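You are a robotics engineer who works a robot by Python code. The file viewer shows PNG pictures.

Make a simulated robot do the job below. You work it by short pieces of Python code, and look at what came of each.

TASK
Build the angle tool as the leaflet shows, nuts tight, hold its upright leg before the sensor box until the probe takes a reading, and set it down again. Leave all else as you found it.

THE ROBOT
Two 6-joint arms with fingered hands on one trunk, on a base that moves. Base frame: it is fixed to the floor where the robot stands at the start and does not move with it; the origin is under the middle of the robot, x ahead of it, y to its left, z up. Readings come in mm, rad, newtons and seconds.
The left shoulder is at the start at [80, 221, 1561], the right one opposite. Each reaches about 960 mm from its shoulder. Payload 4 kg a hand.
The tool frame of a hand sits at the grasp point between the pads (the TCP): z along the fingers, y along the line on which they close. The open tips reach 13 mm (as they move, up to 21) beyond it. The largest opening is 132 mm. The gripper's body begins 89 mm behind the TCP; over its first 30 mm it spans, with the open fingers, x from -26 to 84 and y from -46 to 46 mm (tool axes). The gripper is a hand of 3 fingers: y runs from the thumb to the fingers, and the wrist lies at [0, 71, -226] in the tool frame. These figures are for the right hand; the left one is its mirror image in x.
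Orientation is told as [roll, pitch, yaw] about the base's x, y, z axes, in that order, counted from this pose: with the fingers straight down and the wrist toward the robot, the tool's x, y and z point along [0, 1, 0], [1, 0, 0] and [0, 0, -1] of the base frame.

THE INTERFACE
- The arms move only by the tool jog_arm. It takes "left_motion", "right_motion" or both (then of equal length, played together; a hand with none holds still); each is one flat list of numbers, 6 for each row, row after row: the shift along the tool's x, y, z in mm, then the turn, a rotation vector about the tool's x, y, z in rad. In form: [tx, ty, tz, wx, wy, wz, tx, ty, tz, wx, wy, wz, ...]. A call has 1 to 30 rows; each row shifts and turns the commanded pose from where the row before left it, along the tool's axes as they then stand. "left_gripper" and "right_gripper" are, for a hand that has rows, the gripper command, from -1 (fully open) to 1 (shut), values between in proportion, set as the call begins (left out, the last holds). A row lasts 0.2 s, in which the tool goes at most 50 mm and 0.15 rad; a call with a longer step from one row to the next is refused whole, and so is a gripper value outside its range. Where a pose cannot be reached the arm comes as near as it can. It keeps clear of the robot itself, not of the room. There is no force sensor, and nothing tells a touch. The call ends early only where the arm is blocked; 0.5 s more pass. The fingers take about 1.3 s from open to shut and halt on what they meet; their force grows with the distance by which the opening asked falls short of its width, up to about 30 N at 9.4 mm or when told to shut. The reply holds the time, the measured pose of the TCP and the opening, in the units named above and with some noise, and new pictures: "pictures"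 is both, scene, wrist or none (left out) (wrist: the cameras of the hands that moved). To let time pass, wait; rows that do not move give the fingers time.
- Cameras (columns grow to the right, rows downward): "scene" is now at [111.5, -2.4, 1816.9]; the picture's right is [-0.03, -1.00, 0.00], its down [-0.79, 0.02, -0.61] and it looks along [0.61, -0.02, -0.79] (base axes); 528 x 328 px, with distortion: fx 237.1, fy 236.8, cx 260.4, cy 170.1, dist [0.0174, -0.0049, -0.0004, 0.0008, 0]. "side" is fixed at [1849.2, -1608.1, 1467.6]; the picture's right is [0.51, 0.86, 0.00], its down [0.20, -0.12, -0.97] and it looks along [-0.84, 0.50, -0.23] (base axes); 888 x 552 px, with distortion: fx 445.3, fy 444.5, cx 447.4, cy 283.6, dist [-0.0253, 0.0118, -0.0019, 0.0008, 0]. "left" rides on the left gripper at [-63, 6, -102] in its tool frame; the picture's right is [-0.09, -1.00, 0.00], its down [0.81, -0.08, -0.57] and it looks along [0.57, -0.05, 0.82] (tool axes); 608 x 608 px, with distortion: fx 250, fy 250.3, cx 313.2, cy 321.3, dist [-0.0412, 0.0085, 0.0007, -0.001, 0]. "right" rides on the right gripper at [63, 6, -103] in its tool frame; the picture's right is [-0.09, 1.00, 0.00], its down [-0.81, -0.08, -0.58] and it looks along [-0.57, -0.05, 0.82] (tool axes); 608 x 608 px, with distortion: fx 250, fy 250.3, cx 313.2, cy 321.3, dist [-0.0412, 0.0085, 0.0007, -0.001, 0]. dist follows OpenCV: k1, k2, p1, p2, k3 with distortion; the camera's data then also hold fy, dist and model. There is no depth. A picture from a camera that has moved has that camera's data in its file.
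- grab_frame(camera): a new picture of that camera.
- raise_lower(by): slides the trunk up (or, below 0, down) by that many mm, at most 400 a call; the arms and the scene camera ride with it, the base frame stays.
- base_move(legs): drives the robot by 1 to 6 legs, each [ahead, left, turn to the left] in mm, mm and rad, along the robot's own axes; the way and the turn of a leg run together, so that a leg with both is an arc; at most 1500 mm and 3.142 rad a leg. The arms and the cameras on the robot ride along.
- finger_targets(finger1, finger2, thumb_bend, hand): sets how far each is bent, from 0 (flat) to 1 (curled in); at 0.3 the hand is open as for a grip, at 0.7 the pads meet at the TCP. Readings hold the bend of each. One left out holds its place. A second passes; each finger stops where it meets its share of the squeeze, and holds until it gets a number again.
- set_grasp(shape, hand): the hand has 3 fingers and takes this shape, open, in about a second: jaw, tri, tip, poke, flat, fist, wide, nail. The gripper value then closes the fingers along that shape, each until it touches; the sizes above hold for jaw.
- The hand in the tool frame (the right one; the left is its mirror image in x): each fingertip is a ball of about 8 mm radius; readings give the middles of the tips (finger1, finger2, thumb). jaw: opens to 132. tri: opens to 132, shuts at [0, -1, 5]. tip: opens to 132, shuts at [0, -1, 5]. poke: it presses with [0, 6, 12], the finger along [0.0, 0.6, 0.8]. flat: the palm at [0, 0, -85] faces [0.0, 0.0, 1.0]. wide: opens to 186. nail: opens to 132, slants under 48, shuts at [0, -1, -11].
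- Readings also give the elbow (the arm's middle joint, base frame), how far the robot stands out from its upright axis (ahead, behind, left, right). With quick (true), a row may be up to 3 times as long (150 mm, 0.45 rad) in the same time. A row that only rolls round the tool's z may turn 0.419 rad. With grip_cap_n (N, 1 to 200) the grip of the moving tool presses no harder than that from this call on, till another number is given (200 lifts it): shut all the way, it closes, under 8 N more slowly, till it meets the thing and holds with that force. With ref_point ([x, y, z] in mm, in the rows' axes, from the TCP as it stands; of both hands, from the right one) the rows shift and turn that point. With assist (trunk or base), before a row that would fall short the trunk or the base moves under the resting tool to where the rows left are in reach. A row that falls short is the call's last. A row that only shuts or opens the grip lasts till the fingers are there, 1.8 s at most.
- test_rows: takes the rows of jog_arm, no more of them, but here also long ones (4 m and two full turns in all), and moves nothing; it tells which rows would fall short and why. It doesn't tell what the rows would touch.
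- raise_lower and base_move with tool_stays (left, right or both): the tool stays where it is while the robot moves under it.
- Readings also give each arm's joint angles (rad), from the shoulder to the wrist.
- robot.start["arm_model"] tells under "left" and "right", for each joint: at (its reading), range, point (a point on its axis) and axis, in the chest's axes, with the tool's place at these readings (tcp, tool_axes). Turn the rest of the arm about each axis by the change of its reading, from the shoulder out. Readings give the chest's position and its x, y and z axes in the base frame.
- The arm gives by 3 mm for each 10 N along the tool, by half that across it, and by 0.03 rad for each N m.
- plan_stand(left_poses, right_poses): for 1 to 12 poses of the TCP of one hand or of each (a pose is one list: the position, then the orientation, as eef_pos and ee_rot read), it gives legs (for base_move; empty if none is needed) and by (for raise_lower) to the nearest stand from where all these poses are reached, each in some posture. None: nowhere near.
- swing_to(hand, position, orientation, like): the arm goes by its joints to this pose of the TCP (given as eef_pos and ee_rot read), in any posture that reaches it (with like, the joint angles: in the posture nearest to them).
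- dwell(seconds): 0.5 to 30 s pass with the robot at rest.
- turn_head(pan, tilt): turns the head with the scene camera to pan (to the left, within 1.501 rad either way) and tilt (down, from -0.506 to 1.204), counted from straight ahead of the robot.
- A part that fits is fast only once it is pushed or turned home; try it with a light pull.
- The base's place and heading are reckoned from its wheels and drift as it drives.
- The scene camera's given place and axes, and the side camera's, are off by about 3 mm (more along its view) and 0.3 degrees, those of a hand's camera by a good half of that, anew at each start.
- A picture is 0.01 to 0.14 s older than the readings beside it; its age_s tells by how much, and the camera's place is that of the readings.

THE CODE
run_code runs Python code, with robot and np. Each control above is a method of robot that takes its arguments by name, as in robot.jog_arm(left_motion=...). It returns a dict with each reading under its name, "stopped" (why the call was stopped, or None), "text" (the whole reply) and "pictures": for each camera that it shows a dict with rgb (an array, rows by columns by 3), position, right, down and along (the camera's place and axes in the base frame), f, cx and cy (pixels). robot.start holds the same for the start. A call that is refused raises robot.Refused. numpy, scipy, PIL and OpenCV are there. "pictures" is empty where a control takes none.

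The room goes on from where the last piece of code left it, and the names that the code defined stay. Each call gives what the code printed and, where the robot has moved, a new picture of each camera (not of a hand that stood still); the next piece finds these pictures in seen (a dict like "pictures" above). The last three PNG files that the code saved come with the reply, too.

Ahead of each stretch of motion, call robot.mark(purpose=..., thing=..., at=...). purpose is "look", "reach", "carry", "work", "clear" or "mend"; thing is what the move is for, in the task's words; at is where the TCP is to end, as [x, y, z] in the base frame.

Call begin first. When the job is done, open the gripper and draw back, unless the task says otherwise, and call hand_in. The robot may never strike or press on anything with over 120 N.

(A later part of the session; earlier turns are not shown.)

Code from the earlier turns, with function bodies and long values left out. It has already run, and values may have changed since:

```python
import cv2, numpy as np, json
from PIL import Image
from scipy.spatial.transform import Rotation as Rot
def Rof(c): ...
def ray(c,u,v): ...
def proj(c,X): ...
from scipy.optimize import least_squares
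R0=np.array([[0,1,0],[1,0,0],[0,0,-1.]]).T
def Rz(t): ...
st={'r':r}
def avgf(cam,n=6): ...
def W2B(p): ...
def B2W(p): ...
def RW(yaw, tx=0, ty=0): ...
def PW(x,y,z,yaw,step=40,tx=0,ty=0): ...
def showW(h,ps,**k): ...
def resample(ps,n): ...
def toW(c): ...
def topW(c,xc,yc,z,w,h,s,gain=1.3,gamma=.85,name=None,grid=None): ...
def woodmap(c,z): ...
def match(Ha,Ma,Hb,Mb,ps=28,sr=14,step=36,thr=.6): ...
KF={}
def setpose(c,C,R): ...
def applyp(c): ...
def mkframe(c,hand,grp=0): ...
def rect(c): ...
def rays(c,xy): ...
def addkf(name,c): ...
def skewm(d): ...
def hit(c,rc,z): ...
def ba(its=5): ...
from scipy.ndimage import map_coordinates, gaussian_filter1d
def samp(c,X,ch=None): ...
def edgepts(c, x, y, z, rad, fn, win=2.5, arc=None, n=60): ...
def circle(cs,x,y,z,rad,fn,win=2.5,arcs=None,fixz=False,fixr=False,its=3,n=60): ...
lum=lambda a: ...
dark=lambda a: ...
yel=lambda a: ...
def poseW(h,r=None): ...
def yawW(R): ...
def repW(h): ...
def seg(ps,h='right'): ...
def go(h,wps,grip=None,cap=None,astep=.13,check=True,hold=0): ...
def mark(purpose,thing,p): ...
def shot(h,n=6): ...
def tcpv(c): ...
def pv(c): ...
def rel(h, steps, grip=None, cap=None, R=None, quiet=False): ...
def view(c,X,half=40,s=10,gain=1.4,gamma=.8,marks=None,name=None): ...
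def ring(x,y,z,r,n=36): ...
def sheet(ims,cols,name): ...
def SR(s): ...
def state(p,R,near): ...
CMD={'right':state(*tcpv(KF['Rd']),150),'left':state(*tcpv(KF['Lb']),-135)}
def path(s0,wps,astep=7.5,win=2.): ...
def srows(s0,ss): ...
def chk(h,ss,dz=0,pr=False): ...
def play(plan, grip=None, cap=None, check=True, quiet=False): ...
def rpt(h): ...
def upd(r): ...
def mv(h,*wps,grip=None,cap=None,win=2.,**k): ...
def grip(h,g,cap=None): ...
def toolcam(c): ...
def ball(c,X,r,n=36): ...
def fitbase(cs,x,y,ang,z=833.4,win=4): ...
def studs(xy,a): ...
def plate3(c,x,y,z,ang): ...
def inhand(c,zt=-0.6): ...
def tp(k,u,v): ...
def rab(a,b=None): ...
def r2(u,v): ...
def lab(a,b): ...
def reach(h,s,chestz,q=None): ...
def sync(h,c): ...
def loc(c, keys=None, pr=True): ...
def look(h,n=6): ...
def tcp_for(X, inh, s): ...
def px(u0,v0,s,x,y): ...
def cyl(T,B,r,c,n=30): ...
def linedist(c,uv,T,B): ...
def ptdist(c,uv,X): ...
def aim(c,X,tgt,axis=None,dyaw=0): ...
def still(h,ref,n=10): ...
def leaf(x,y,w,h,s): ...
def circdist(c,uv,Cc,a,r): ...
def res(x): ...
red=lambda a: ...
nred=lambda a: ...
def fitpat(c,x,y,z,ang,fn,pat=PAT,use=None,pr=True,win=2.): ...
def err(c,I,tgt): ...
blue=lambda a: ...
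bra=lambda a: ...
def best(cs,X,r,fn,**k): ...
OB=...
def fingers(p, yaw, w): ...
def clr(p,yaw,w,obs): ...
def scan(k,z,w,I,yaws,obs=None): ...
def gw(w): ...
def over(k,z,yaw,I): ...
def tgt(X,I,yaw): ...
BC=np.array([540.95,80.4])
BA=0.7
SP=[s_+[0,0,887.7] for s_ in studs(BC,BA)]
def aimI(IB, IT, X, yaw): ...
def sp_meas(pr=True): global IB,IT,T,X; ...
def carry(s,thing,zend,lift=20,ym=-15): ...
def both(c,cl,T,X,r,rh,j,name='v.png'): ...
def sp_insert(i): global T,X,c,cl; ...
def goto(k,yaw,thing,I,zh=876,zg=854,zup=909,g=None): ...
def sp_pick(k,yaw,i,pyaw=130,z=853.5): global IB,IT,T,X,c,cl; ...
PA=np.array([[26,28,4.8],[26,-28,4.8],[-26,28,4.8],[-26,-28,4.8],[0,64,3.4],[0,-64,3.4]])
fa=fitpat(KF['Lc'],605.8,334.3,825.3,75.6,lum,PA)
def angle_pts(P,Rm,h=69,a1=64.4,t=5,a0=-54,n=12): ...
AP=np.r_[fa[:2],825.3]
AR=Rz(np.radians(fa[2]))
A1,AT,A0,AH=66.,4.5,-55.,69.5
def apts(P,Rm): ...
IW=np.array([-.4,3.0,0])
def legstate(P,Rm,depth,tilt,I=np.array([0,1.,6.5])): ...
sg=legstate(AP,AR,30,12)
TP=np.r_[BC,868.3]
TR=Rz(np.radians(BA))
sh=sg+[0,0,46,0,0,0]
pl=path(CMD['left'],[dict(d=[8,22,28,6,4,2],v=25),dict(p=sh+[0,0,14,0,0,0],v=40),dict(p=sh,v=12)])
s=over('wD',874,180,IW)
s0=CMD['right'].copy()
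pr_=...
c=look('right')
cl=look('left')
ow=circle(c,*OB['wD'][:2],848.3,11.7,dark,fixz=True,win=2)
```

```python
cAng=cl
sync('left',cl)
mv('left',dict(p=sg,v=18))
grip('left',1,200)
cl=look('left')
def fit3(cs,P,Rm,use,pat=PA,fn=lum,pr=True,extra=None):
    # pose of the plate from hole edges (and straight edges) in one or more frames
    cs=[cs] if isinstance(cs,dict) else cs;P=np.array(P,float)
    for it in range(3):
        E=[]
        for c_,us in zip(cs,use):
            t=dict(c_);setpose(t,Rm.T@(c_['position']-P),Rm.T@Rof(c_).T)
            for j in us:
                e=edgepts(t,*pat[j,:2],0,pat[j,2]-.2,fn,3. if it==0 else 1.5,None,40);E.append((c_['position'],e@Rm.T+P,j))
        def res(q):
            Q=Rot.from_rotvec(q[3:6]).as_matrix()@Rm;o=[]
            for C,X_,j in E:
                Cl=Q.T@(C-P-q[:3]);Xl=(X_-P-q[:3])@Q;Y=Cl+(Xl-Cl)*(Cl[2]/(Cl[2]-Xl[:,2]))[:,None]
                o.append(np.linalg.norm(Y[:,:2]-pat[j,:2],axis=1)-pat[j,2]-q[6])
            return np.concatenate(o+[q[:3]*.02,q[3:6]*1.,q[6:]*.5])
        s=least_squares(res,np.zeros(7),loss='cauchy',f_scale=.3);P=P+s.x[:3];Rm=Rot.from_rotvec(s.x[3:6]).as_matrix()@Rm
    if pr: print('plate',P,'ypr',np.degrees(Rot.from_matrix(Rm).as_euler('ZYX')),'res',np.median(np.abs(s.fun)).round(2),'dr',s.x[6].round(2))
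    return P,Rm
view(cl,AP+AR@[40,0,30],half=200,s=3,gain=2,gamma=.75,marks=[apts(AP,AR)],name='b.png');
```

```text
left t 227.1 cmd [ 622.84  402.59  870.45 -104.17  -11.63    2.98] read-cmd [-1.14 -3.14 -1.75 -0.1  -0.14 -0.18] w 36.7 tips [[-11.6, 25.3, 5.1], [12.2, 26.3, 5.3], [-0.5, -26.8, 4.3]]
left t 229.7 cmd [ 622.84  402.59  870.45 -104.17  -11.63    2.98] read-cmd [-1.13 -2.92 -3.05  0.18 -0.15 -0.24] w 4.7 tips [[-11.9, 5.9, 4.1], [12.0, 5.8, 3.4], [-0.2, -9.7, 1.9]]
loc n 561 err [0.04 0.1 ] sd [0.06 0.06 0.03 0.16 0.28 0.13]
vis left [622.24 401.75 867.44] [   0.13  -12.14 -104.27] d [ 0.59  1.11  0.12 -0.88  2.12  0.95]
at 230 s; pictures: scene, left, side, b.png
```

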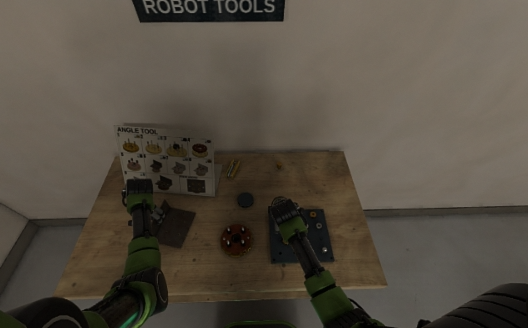

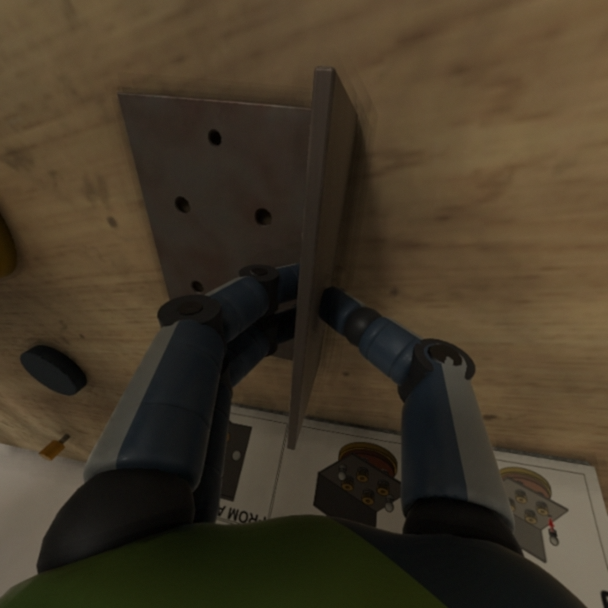

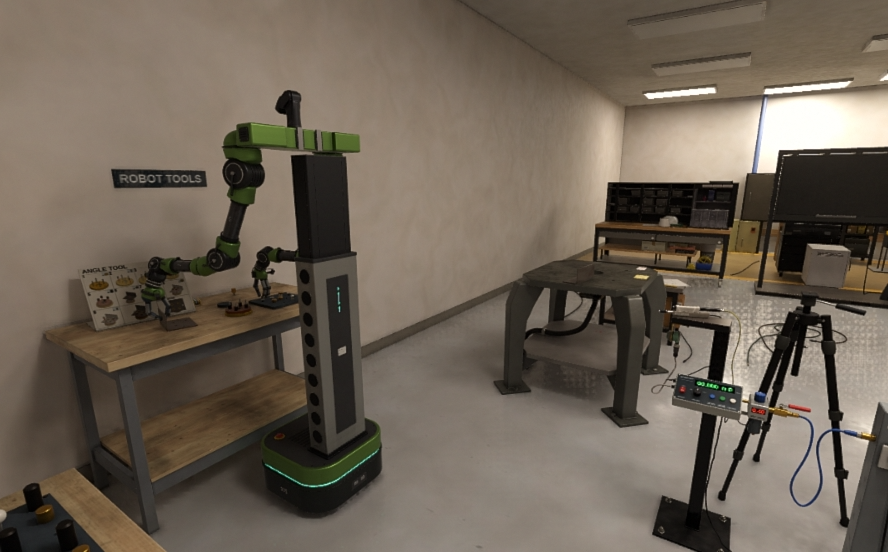

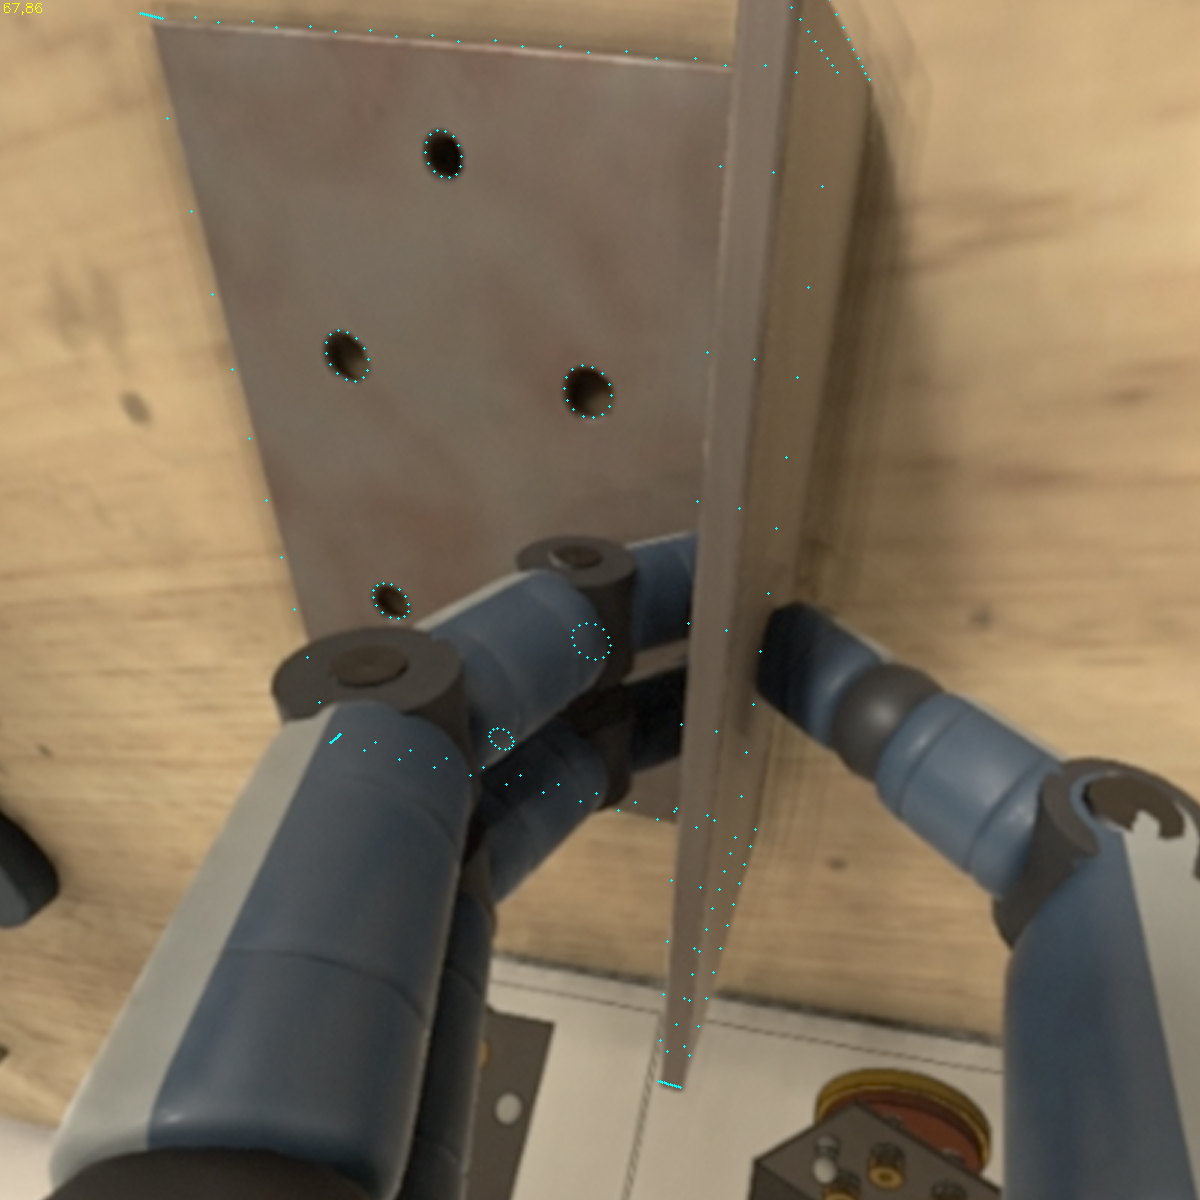

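```python
A1,AT,A0,AH=65.8,5.8,-54.,69.5
AP,_=fit3(cl,AP,AR,[(0,2,3,4)]);AP=np.r_[fitpat(cl,*fa[:2],824.8,fa[2],lum,PA,use=(0,2,3,4))[:2],824.8];print(AP)
cRef=cl;pR,RR=tcpv(cl);IP=RR.T@(AP-pR);IR=RR.T@AR
FEAT=np.array([[26,28,0],[-26,28,0],[-26,-28,0],[0,64,0],[-54,79.5,0],[A1+AT/2,79.5,AH],[A1+AT/2,-79.5,AH]])
def track(c,IP,IR,use=range(7),half=9,srch=14,pr=True):
    # in-hand pose of the plate by matching patches of the reference frame
    t=toolcam(c);t0=toolcam(cRef);P0,R0_=RR.T@(AP-pR),RR.T@AR;obs=[]
    for j in use:
        u0=proj(t0,P0+R0_@FEAT[j]);u1=proj(t,IP+IR@FEAT[j]);S=4
        def pt(im,u,h):
            M_=np.array([[S,0,(h-u[0])*S],[0,S,(h-u[1])*S]],float);return cv2.warpAffine(np.log(im['f32'].mean(-1)+15),M_,(2*h*S+1,2*h*S+1),flags=cv2.INTER_CUBIC)
        r=cv2.matchTemplate(pt(c,u1,half+srch),pt(cRef,u0,half),cv2.TM_CCOEFF_NORMED);iy,ix=np.unravel_index(r.argmax(),r.shape)
        u=u1+np.array([ix,iy])/S-srch;obs.append((j,u,r.max()))
        if pr: print(j,u-u0,round(r.max(),2))
    obs=[o_ for o_ in obs if o_[2]>.6]
    f=lambda q:np.concatenate([proj(t,IP+q[:3]+Rot.from_rotvec(q[3:]).as_matrix()@IR@FEAT[j])-u for j,u,_ in obs])
    s=least_squares(f,np.zeros(6),loss='soft_l1',f_scale=.4);IP=IP+s.x[:3];IR=Rot.from_rotvec(s.x[3:]).as_matrix()@IR
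    p,R=tcpv(c);print('plate',p+R@IP,'ypr',np.degrees(Rot.from_matrix(R@IR).as_euler('ZYX')),'res',s.fun.round(1));return IP,IR
mark('carry','angle plate',legstate(TP,TR,30,12)[:3])
mv('left',dict(d=[0,0,27],v=7))
cl=look('left')
IP,IR=track(cl,IP,IR,srch=25)
p,R=tcpv(cl);view(cl,p+R@IP+R@IR@[40,0,30],half=230,s=3,gain=2,gamma=.75,marks=[apts(p+R@IP,R@IR)],name='b.png');
```

```text
plate [605.28 334.72 825.35] ypr [75.45  0.28  0.59] res 0.18 dr -0.05
0 [584.94 366.43 824.8    5.01   0.14  60.  ]
2 [571.68 315.78 824.8    4.78   0.13  60.  ]
3 [626.   302.1  824.8    4.51   0.11  60.  ]
4 [543.28 350.17 824.8    3.53   0.11  60.  ]
pattern [605.4  334.18  75.55] scale 1.0016 res 0.2
[605.4  334.18 824.8 ]
left t 231.4 cmd [ 622.84  402.59  897.45 -104.17  -11.63    2.98] read-cmd [-0.58 -2.53 -0.65  0.18 -0.04 -0.26] w 4.1 tips [[-10.9, 7.0, 5.0], [11.9, 6.4, 5.3], [0.1, -9.4, 1.6]]
loc n 645 err [0.04 0.08] sd [0.06 0.06 0.03 0.16 0.27 0.11]
vis left [622.58 401.34 896.73] [   0.1   -11.99 -104.28] d [-0.2   1.52 -0.42 -2.26  2.2   1.03]
0 [-16.75 -18.  ] 0.65
1 [ 15.5 -22.5] 0.79
2 [ 18. -25.] 0.48
3 [13.  -8.5] 0.62
4 [-13.75  -8.25] 0.86
5 [22.25  0.75] 0.88
6 [-13.25  -5.75] 0.85
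plate [600.47 329.98 852.69] ypr [71.1   2.25 -2.94] res [ 14.1  12.4 -20.   10.9  -9.8   0.1  15.4 -10.9  -0.   -0.1   0.1  -0.3]
at 231 s; pictures: scene, left, side, b.png
```

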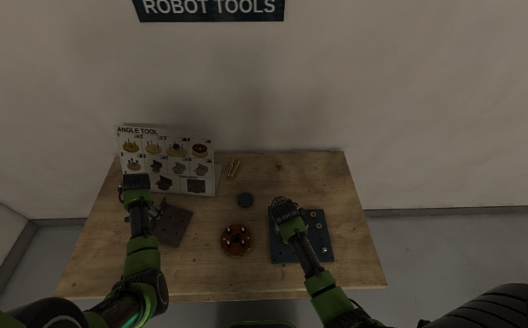

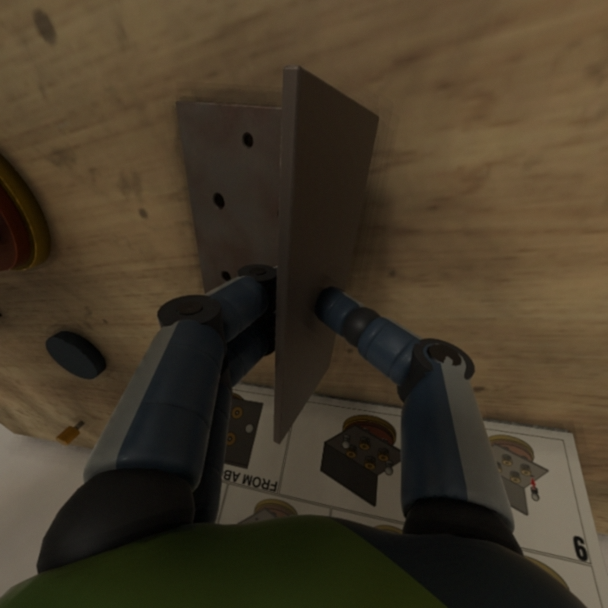

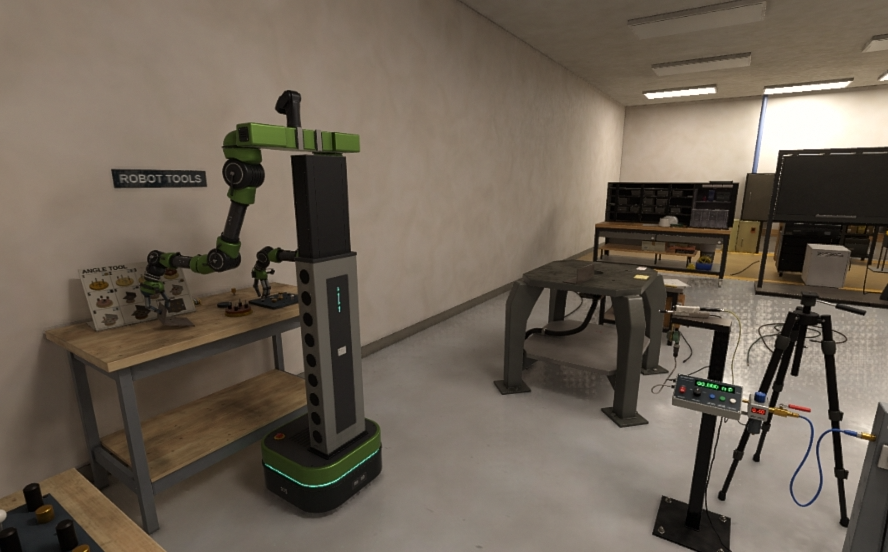

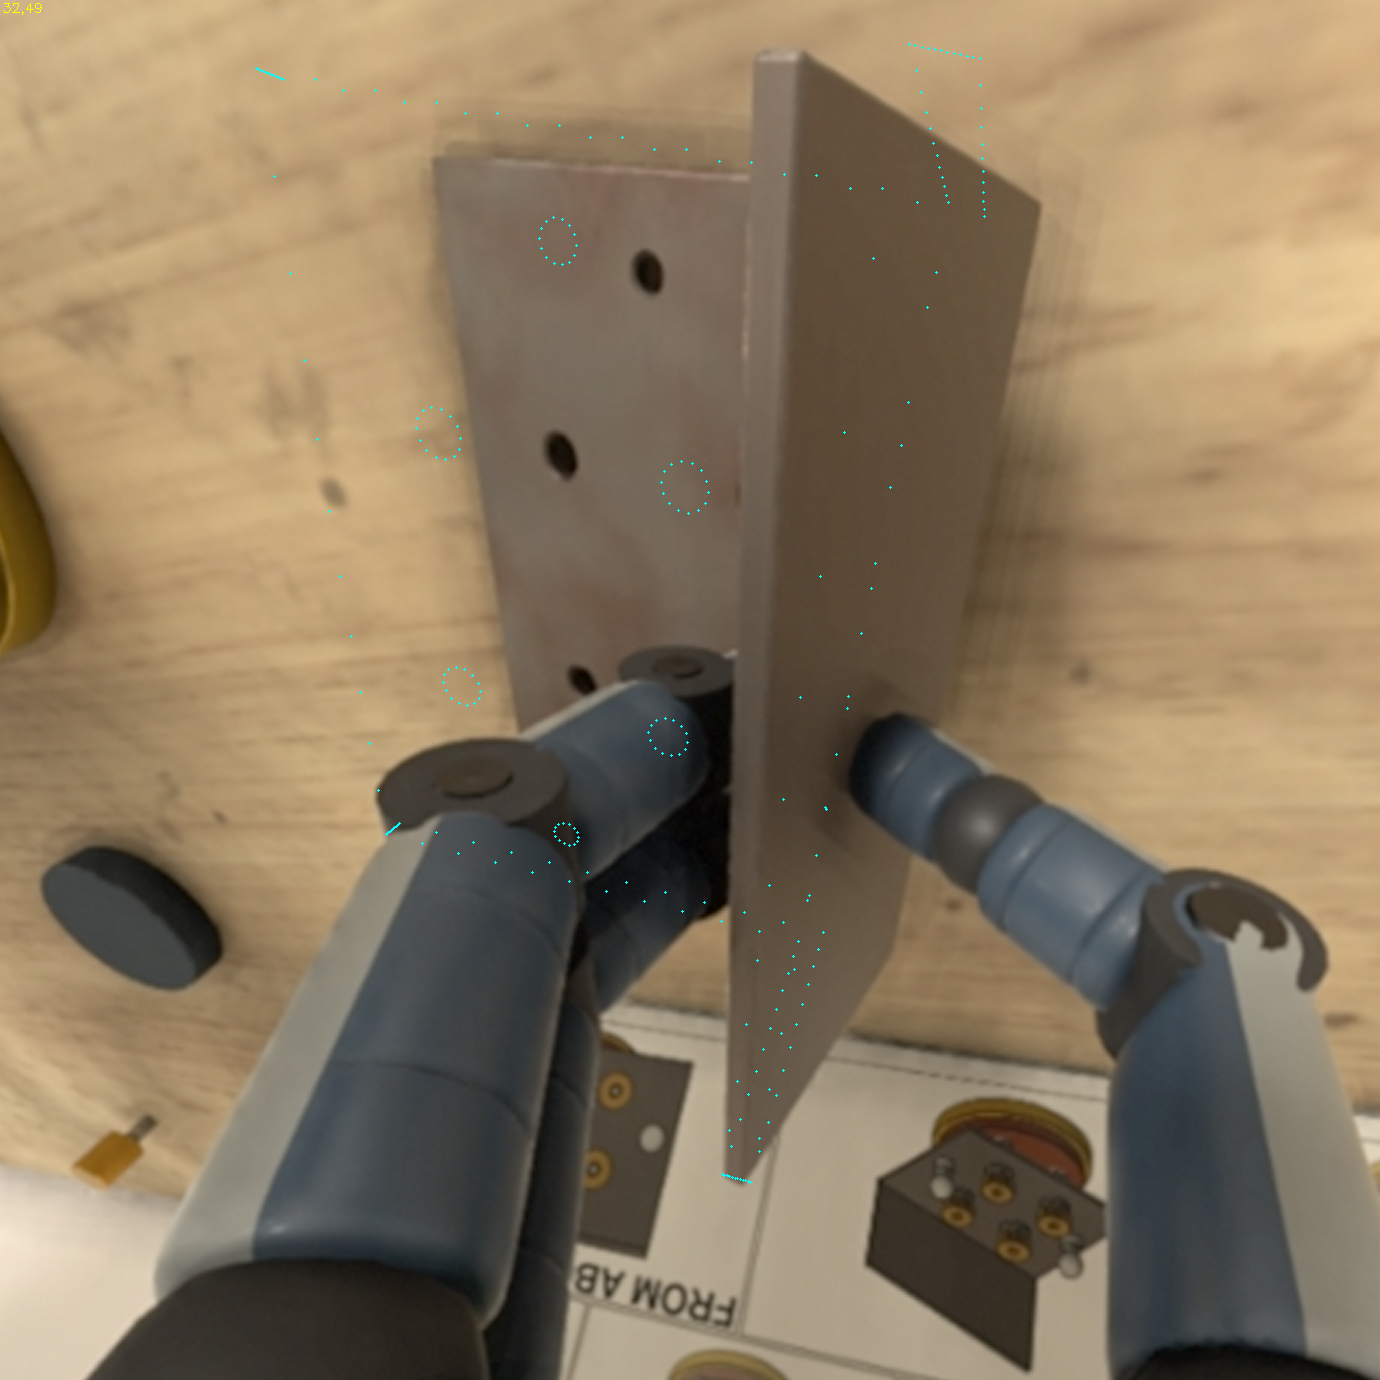

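```python
def pnp(c,pts,P,Rm):
    f=lambda q:np.concatenate([proj(c,P+q[:3]+Rot.from_rotvec(q[3:]).as_matrix()@Rm@np.array(X_,float))-u for X_,u in pts])
    s=least_squares(f,np.zeros(6),loss='soft_l1',f_scale=.5);P=P+s.x[:3];Rm=Rot.from_rotvec(s.x[3:]).as_matrix()@Rm
    print('plate',P,'ypr',np.degrees(Rot.from_matrix(Rm).as_euler('ZYX')),'res',s.fun.round(1));return P,Rm
pts=[((0,64,0),(247.7,139)),((-26,28,0),(218.7,200.3)),((-26,-28,0),(225.7,275.7)),((-54,79.5,0),(176.3,101.3)),((A1+AT/2,79.5,AH),(292,66.3)),((A1+AT/2,-79.5,AH),(277.7,443)),((A1+AT,79.5,-5),(378.7,117.3))]
P1,R1=pnp(cl,pts,AP+[0,0,10],AR)
print('free edge',P1+R1@[-54,80,-5],P1+R1@[-54,-80,-5])
p,R=tcpv(cl);IP=R.T@(P1-p);IR=R.T@R1
print('leg top in tool',IP+IR@[A1,0,AH],'tips in plate',[R1.T@(p+R@np.array(t_)-P1) for t_ in st['r']['left_fingertips']])
for tl in (30,35,40,45,50):
    for P_,R_ in ((TP+[0,0,32],TR),(TP,TR),(AP+[0,0,40],AR)):
        s=legstate(P_,R_,33,tl);print(s,*reach('left',s,1500,q=[0,-.4,0,1.2,.5,-1.5,-1.5]))
print([ (j['range']) for j in robot.start['arm_model']['left']['joints']] if 'joints' in robot.start['arm_model']['left'] else robot.start['arm_model']['left'])
```

```text
plate [608.08 344.31 837.81] ypr [ 75.12 -14.24  -0.14] res [ 0.1  1.2 -0.   0.1  0.2  0.2 -1.2  0.2  0.1 -0.  -1.3 -2.2  1.7 -0.3]
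free edge [517.67 315.5  819.5 ] [672.28 274.33 819.87]
leg top in tool [  0.37  17.01 -21.57] tips in plate [array([62.92, 11.34, 41.28]), array([ 63.57, -11.45,  40.67]), array([79.25,  0.53, 37.04])]
[ 613.76   81.29  941.93 -179.19   -0.4    30.  ] [-0.26  0.41  0.    1.28 -0.05 -1.53 -2.87] 0.0011107291682167367
[ 613.76   81.29  909.93 -179.19   -0.4    30.  ] [-0.26  0.42  0.    1.18 -0.05 -1.43 -2.86] 0.0009009120932289293
[ 623.6   404.68  906.43 -102.6   -29.21    7.18] [ 0.45  0.44  0.    1.14 -0.13 -1.46 -2.27] 0.0001618177308577993
[ 614.19   81.29  941.55 -179.15   -0.49   35.  ] [-0.25  0.48  0.    1.17 -0.02 -1.56 -2.88] 0.00045409253776010615
[ 614.19   81.29  909.55 -179.15   -0.49   35.  ] [-0.25  0.48  0.    1.06 -0.02 -1.46 -2.87] 0.0004396553618411085
[ 623.7   405.1   906.05 -101.94  -34.14    8.24] [ 0.48  0.49  0.    1.04 -0.07 -1.47 -2.3 ] 0.0004878307262127379
[ 614.59   81.3   941.14 -179.09   -0.59   40.  ] [-0.24  0.54  0.    1.04 -0.   -1.58 -2.88] 0.0003472552863581585
[ 614.59   81.3   909.14 -179.09   -0.59   40.  ] [-0.24  0.56  0.    0.91 -0.   -1.47 -2.88] 0.0003776949746423668
[ 623.8   405.48  905.64 -101.18  -39.09    9.24] [ 0.51  0.54  0.    0.93 -0.   -1.47 -2.33] 0.0015716613542631458
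[ 614.95   81.3   940.69 -179.01   -0.7    45.  ] [-0.23  0.62  0.    0.88  0.02 -1.58 -2.89] 0.00046609679035638894
[ 614.95   81.3   908.69 -179.01   -0.7    45.  ] [-0.23  0.66  0.    0.72  0.02 -1.46 -2.9 ] 0.001260881677846584
[ 623.89  405.83  905.19 -100.34  -44.08   10.18] [ 0.53  0.61  0.    0.79  0.06 -1.46 -2.36] 0.008094347004684779
[ 615.27   81.31  940.21 -178.91   -0.83   49.99] [-0.23  0.72  0.    0.67  0.04 -1.56 -2.9 ] 0.002724003258593187
[ 615.27   81.31  908.21 -178.91   -0.83   49.99] [-0.23  0.82  0.    0.37  0.04 -1.36 -2.91] 0.014735793826038996
[623.97 406.14 904.71 -99.42 -49.09  11.03] [ 0.55  0.7   0.    0.59  0.12 -1.42 -2.4 ] 0.00295738366704486
{'at': [0.0, 0.63897, 0.0, 0.99065, -0.00017, -1.82509, -0.00052], 'range': [[-1.8675, 1.8675], [-1.15192, 2.16421], [0.0, 0.0], [0.03491, 2.56563], [-2.86234, 2.86234], [-2.00713, 2.00713], [-3.00197, 3.00197]], 'point': [[73.7, 221.0, 104.0], [74.1, 220.9, 0.4], [141.5, 220.9, -89.6], [329.3, 220.9, -277.0], [440.9, 220.9, -308.0], [673.0, 220.9, -293.5], [659.6, 220.9, -362.2]], 'axis': [[-0.0038, 0.0001, 1.0], [-0.0001, -1.0, 0.0001], [0.0, 0.0, 0.0], [-0.0001, -1.0, 0.0001], [-0.998, 0.0, -0.0626], [0.0, -1.0, -0.0001], [0.1905, -0.0001, 0.9817]], 'slides': [False, False, False, False, False, False, False], 'tcp': [720.6, 220.9, -525.0], 'tool_axes': [[0.0006, 1.0, 0.0], [0.8744, -0.0005, 0.4851], [0.4851, -0.0003, -0.8744]]}
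at 231 s; pictures: none, as the robot has not moved
```

```python
def turn_about(s,X,w,d=(0,0,0)):
    Q=Rot.from_rotvec(w).as_matrix();return state(X+Q@(s[:3]-X)+d,Q@SR(s),s[3])
s0=CMD['left'];Xg=s0[:3]+SR(s0)@[0,2,6]
s1=turn_about(s0,Xg,AR[:,1]*np.radians(23),(0,0,4));print(s1)
mv('left',dict(p=s1,a=4))
cl=look('left');p,R=tcpv(cl)
Image.fromarray(np.clip(255*(cl['f32']*2/255)**.75,0,255).astype(np.uint8)).resize((1216,1216),Image.BICUBIC).save('b.png')
```

```text
[ 623.31  404.41  899.76 -101.94  -34.14    8.24]
left t 233.6 cmd [ 623.31  404.41  899.76 -101.94  -34.14    8.24] read-cmd [-1.32 -1.7  -0.06  0.01  0.3  -0.51] w 4.5 tips [[-11.6, 6.8, 6.2], [11.8, 7.7, 4.9], [0.1, -9.4, 1.6]]
loc n 514 err [0.04 0.09] sd [0.07 0.06 0.05 0.25 0.32 0.12]
vis left [622.99 404.28 897.72] [   0.25  -34.63 -104.4 ] d [-0.35  1.79 -0.82 -1.15 -0.04  0.35]
at 234 s; pictures: scene, left, side, b.png
```

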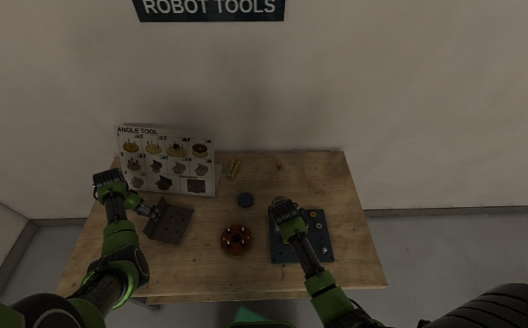

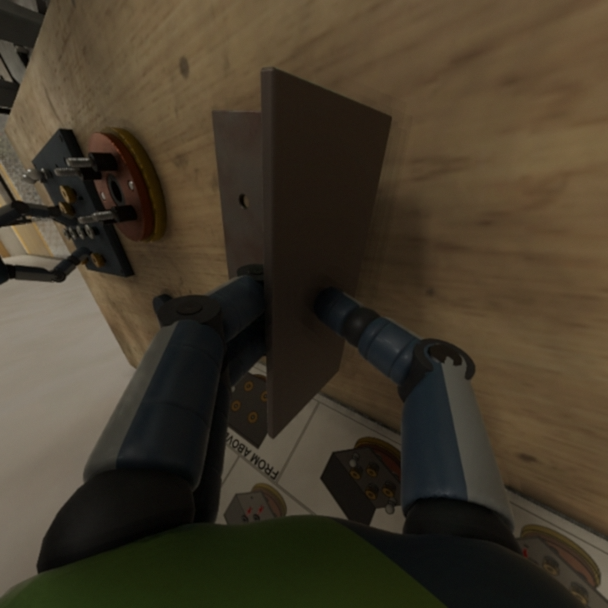

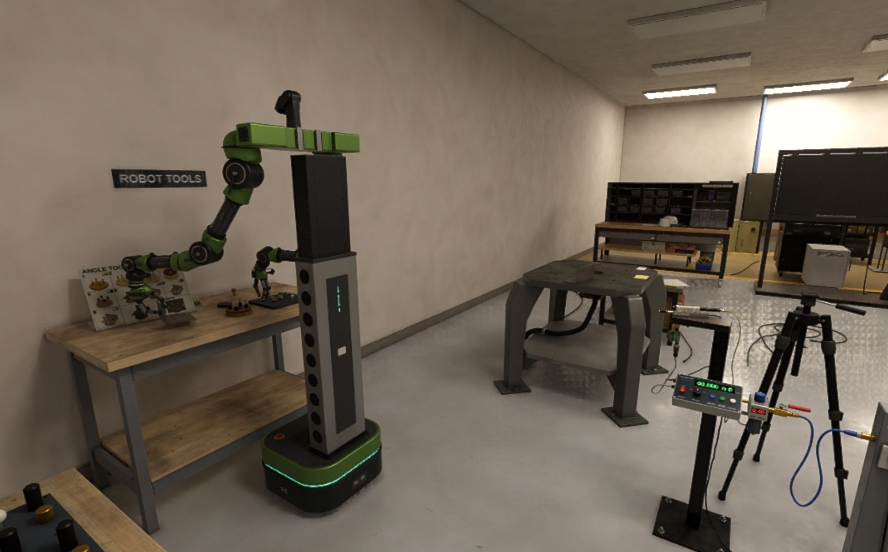

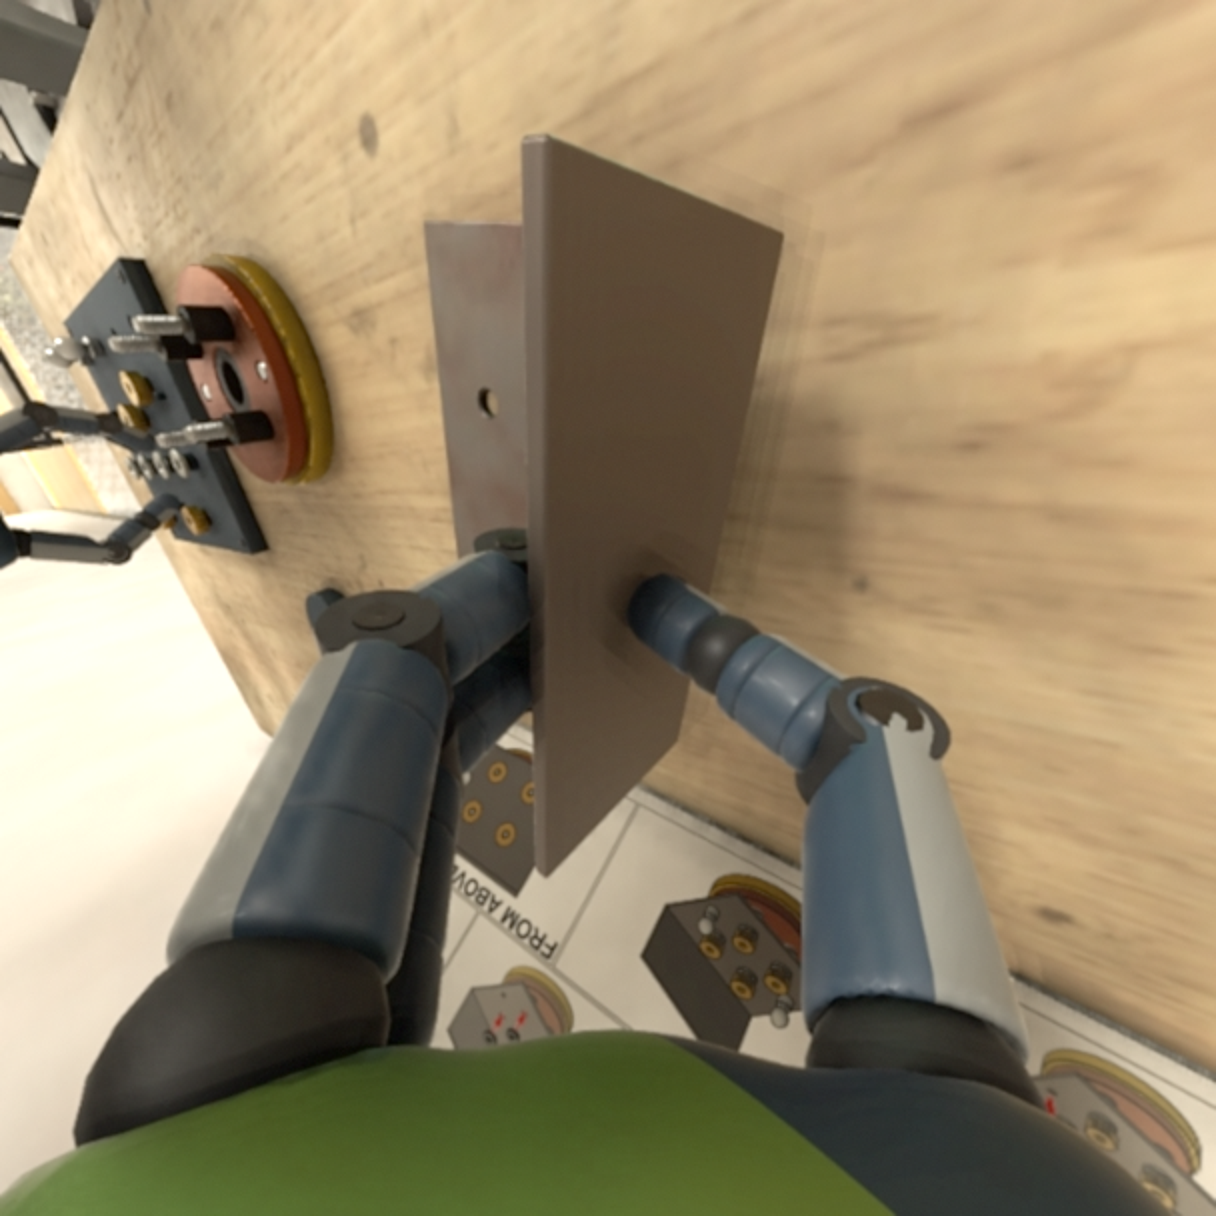

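```python
pts=[((-26,28,0),(243.3,200.8)),((-54,79.5,0),(212.3,111.3)),((A1+AT/2,79.5,AH),(267.8,68.3)),((A1+AT/2,-79.5,AH),(272.3,437.3)),((A1+AT,79.5,-5),(391.8,117.3)),((A1+AT,-79.5,-5),(338.3,369.8))]
P2,R2=pnp(cl,pts,AP+[0,0,30],AR)
DIM=dict(a0=-54.,a1=65.8,a2=71.6,h=69.5,t=5.,L=79.5)
def EDG(D):
    a0,a1,a2,h,t,L=[D[k] for k in ('a0','a1','a2','h','t','L')]
    return dict(free=((a0,L,0),(a0,-L,0)),freeb=((a0,L,-t),(a0,-L,-t)),endL=((a0,L,0),(a1,L,0)),endLb=((a0,L,-t),(a2,L,-t)),endR=((a0,-L,0),(a1,-L,0)),endRb=((a0,-L,-t),(a2,-L,-t)),ob=((a2,L,-t),(a2,-L,-t)),oL=((a2,L,-t),(a2,L,h)),oR=((a2,-L,-t),(a2,-L,h)),iL=((a1,L,0),(a1,L,h)),iR=((a1,-L,0),(a1,-L,h)),ti=((a1,L,h),(a1,-L,h)),to=((a2,L,h),(a2,-L,h)))
from scipy.ndimage import map_coordinates
def edgeobs(c,P,Rm,name,t0,t1,win,n=14):
    A,B=[P+Rm@np.array(x,float) for x in EDG(DIM)[name]];tt=np.linspace(t0,t1,n)[:,None];u=proj(c,A+(B-A)*tt);d=proj(c,A+(B-A)*(tt+.002))-u;d/=np.linalg.norm(d,axis=1,keepdims=True);nn=d[:,::-1]*[1,-1]
    ss=np.linspace(-win,win,41);im=c['f32'].mean(-1);f=0
    for o_ in (-1,0,1):
        U=u[:,None]+nn[:,None]*ss[None,:,None]+d[:,None]*o_;f=f+map_coordinates(im,[U[...,1],U[...,0]],order=3,mode='nearest')
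    g=np.abs(gaussian_filter1d(f,.5/(ss[1]-ss[0]),axis=1,order=1,mode='nearest'));i=g.argmax(1);ok=(i>1)&(i<39)
    return [ray(c,*(u[k_]+nn[k_]*ss[i[k_]]))[1] for k_ in range(n) if ok[k_]]
def fitangle(groups,fitdim=False,its=3,win=4):
    # groups: list of [P,Rm,[(frame,[(edge,t0,t1)..],[holes])..]]
    ks=list(DIM)
    for it in range(its):
        O=[]
        for gi,(P,Rm,fr) in enumerate(groups):
            for c_,eds,hs in fr:
                for nm,t0,t1 in eds:
                    r_=edgeobs(c_,P,Rm,nm,t0,t1,win if it==0 else 2)
                    if r_: O.append((gi,c_['position'],nm,np.array(r_)))
                t=dict(c_);setpose(t,Rm.T@(c_['position']-P),Rm.T@Rof(c_).T)
                for j in hs:
                    e=edgepts(t,*PA[j,:2],0,PA[j,2]-.1,lum,2.5 if it==0 else 1.4,None,24)@Rm.T+P-c_['position'];O.append((gi,c_['position'],j,e/np.linalg.norm(e,axis=1,keepdims=True)))
        def res(q):
            D={k:DIM[k]+(q[-6+i_] if fitdim else 0) for i_,k in enumerate(ks)};E=EDG(D);o=[]
            for gi,C,nm,r_ in O:
                P=groups[gi][0]+q[6*gi:6*gi+3];Q=Rot.from_rotvec(q[6*gi+3:6*gi+6]).as_matrix()@groups[gi][1];Cl=Q.T@(C-P);rl=r_@Q
                if isinstance(nm,str):
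                    n_=np.cross(np.array(E[nm][0])-Cl,np.array(E[nm][1])-Cl);o.append(250*rl@n_/np.linalg.norm(n_))
                else:
                    Y=Cl-rl*(Cl[2]/rl[:,2])[:,None];o.append((np.linalg.norm(Y[:,:2]-PA[nm,:2],axis=1)-PA[nm,2]+.1)*200/np.linalg.norm(Cl))
            return np.concatenate(o+[q*.02])
        s=least_squares(res,np.zeros(6*len(groups)+6*fitdim),loss='cauchy',f_scale=.4)
        for gi,g in enumerate(groups): g[0]=g[0]+s.x[6*gi:6*gi+3];g[1]=Rot.from_rotvec(s.x[6*gi+3:6*gi+6]).as_matrix()@g[1]
        if fitdim:
            for i_,k in enumerate(ks): DIM[k]+=s.x[-6+i_]
    for g in groups: print('plate',g[0],'ypr',np.degrees(Rot.from_matrix(g[1]).as_euler('ZYX')))
    print('res',np.median(np.abs(s.fun)).round(2),{k:round(v,2) for k,v in DIM.items()});return groups
EL=[('free',.03,.5),('endL',.03,.35),('ob',.03,.55),('oL',.1,.9),('oR',.1,.9),('ti',.02,.12),('ti',.8,.95)]
gs=fitangle([[AP.copy(),AR.copy(),[(cRef,[('free',.03,.55),('endL',.03,.85),('oL',.2,.9),('oR',.3,.9),('ti',.01,.05),('ti',.75,.95),('to',.75,.95)],(0,2,3,4)),(cAng,[('free',.03,.55),('endL',.03,.85),('endR',.7,.9),('ti',.75,.95)],(0,2,4)),(KF['Lc'],[('free',.05,.95),('endR',.05,.9),('to',.05,.7),('iR',.1,.6)],(0,1,2,3,4,5)),(KF['Rr'],[('freeb',.05,.95),('endR',.05,.9),('endL',.05,.9),('iR',.05,.7),('iL',.05,.7)],())]],[P2,R2,[(cl,EL,(2,))]]],True)
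P2,R2=gs[1][:2];A0,A1,AH=DIM['a0'],DIM['a1'],DIM['h'];AT=DIM['a2']-A1
view(cl,P2+R2@[40,0,30],half=230,s=3,gain=2,gamma=.75,marks=[apts(P2,R2)],name='b.png');
print('disc',circle(c,*BC,845.4,59.7,nred,fixz=True,arcs=(-110,110),win=2))
sheet([view(c_,SP[j]-[0,0,8],half=16,s=13,gain=1.6,gamma=.8,marks=[(ring(*SP[j],2.8),(255,0,0)),(cyl(SP[j]-[0,0,1.2],SP[j]-[0,0,24],4,c_),(0,255,255))]) for c_ in (c,cl) for j in range(4)],4,'v.png')
```

```text
plate [606.47 334.57 852.97] ypr [76.1  -1.71 -0.28] res [ 0.   0.8 -1.6  0.1  0.  -0.  -1.5 -1.9  0.7  0.1  1.2  0. ]
plate [605.52 334.17 824.78] ypr [75.61  0.01 -0.09]
plate [606.47 334.68 853.26] ypr [75.92 -1.87 -0.37]
res 0.18 {'a0': np.float64(-53.55), 'a1': np.float64(66.53), 'a2': np.float64(71.19), 'h': np.float64(69.65), 't': np.float64(4.5), 'L': np.float64(79.63)}
disc [540.65  81.14 845.4   60.31   0.16  32.  ]
at 234 s; pictures: b.png, v.png
```

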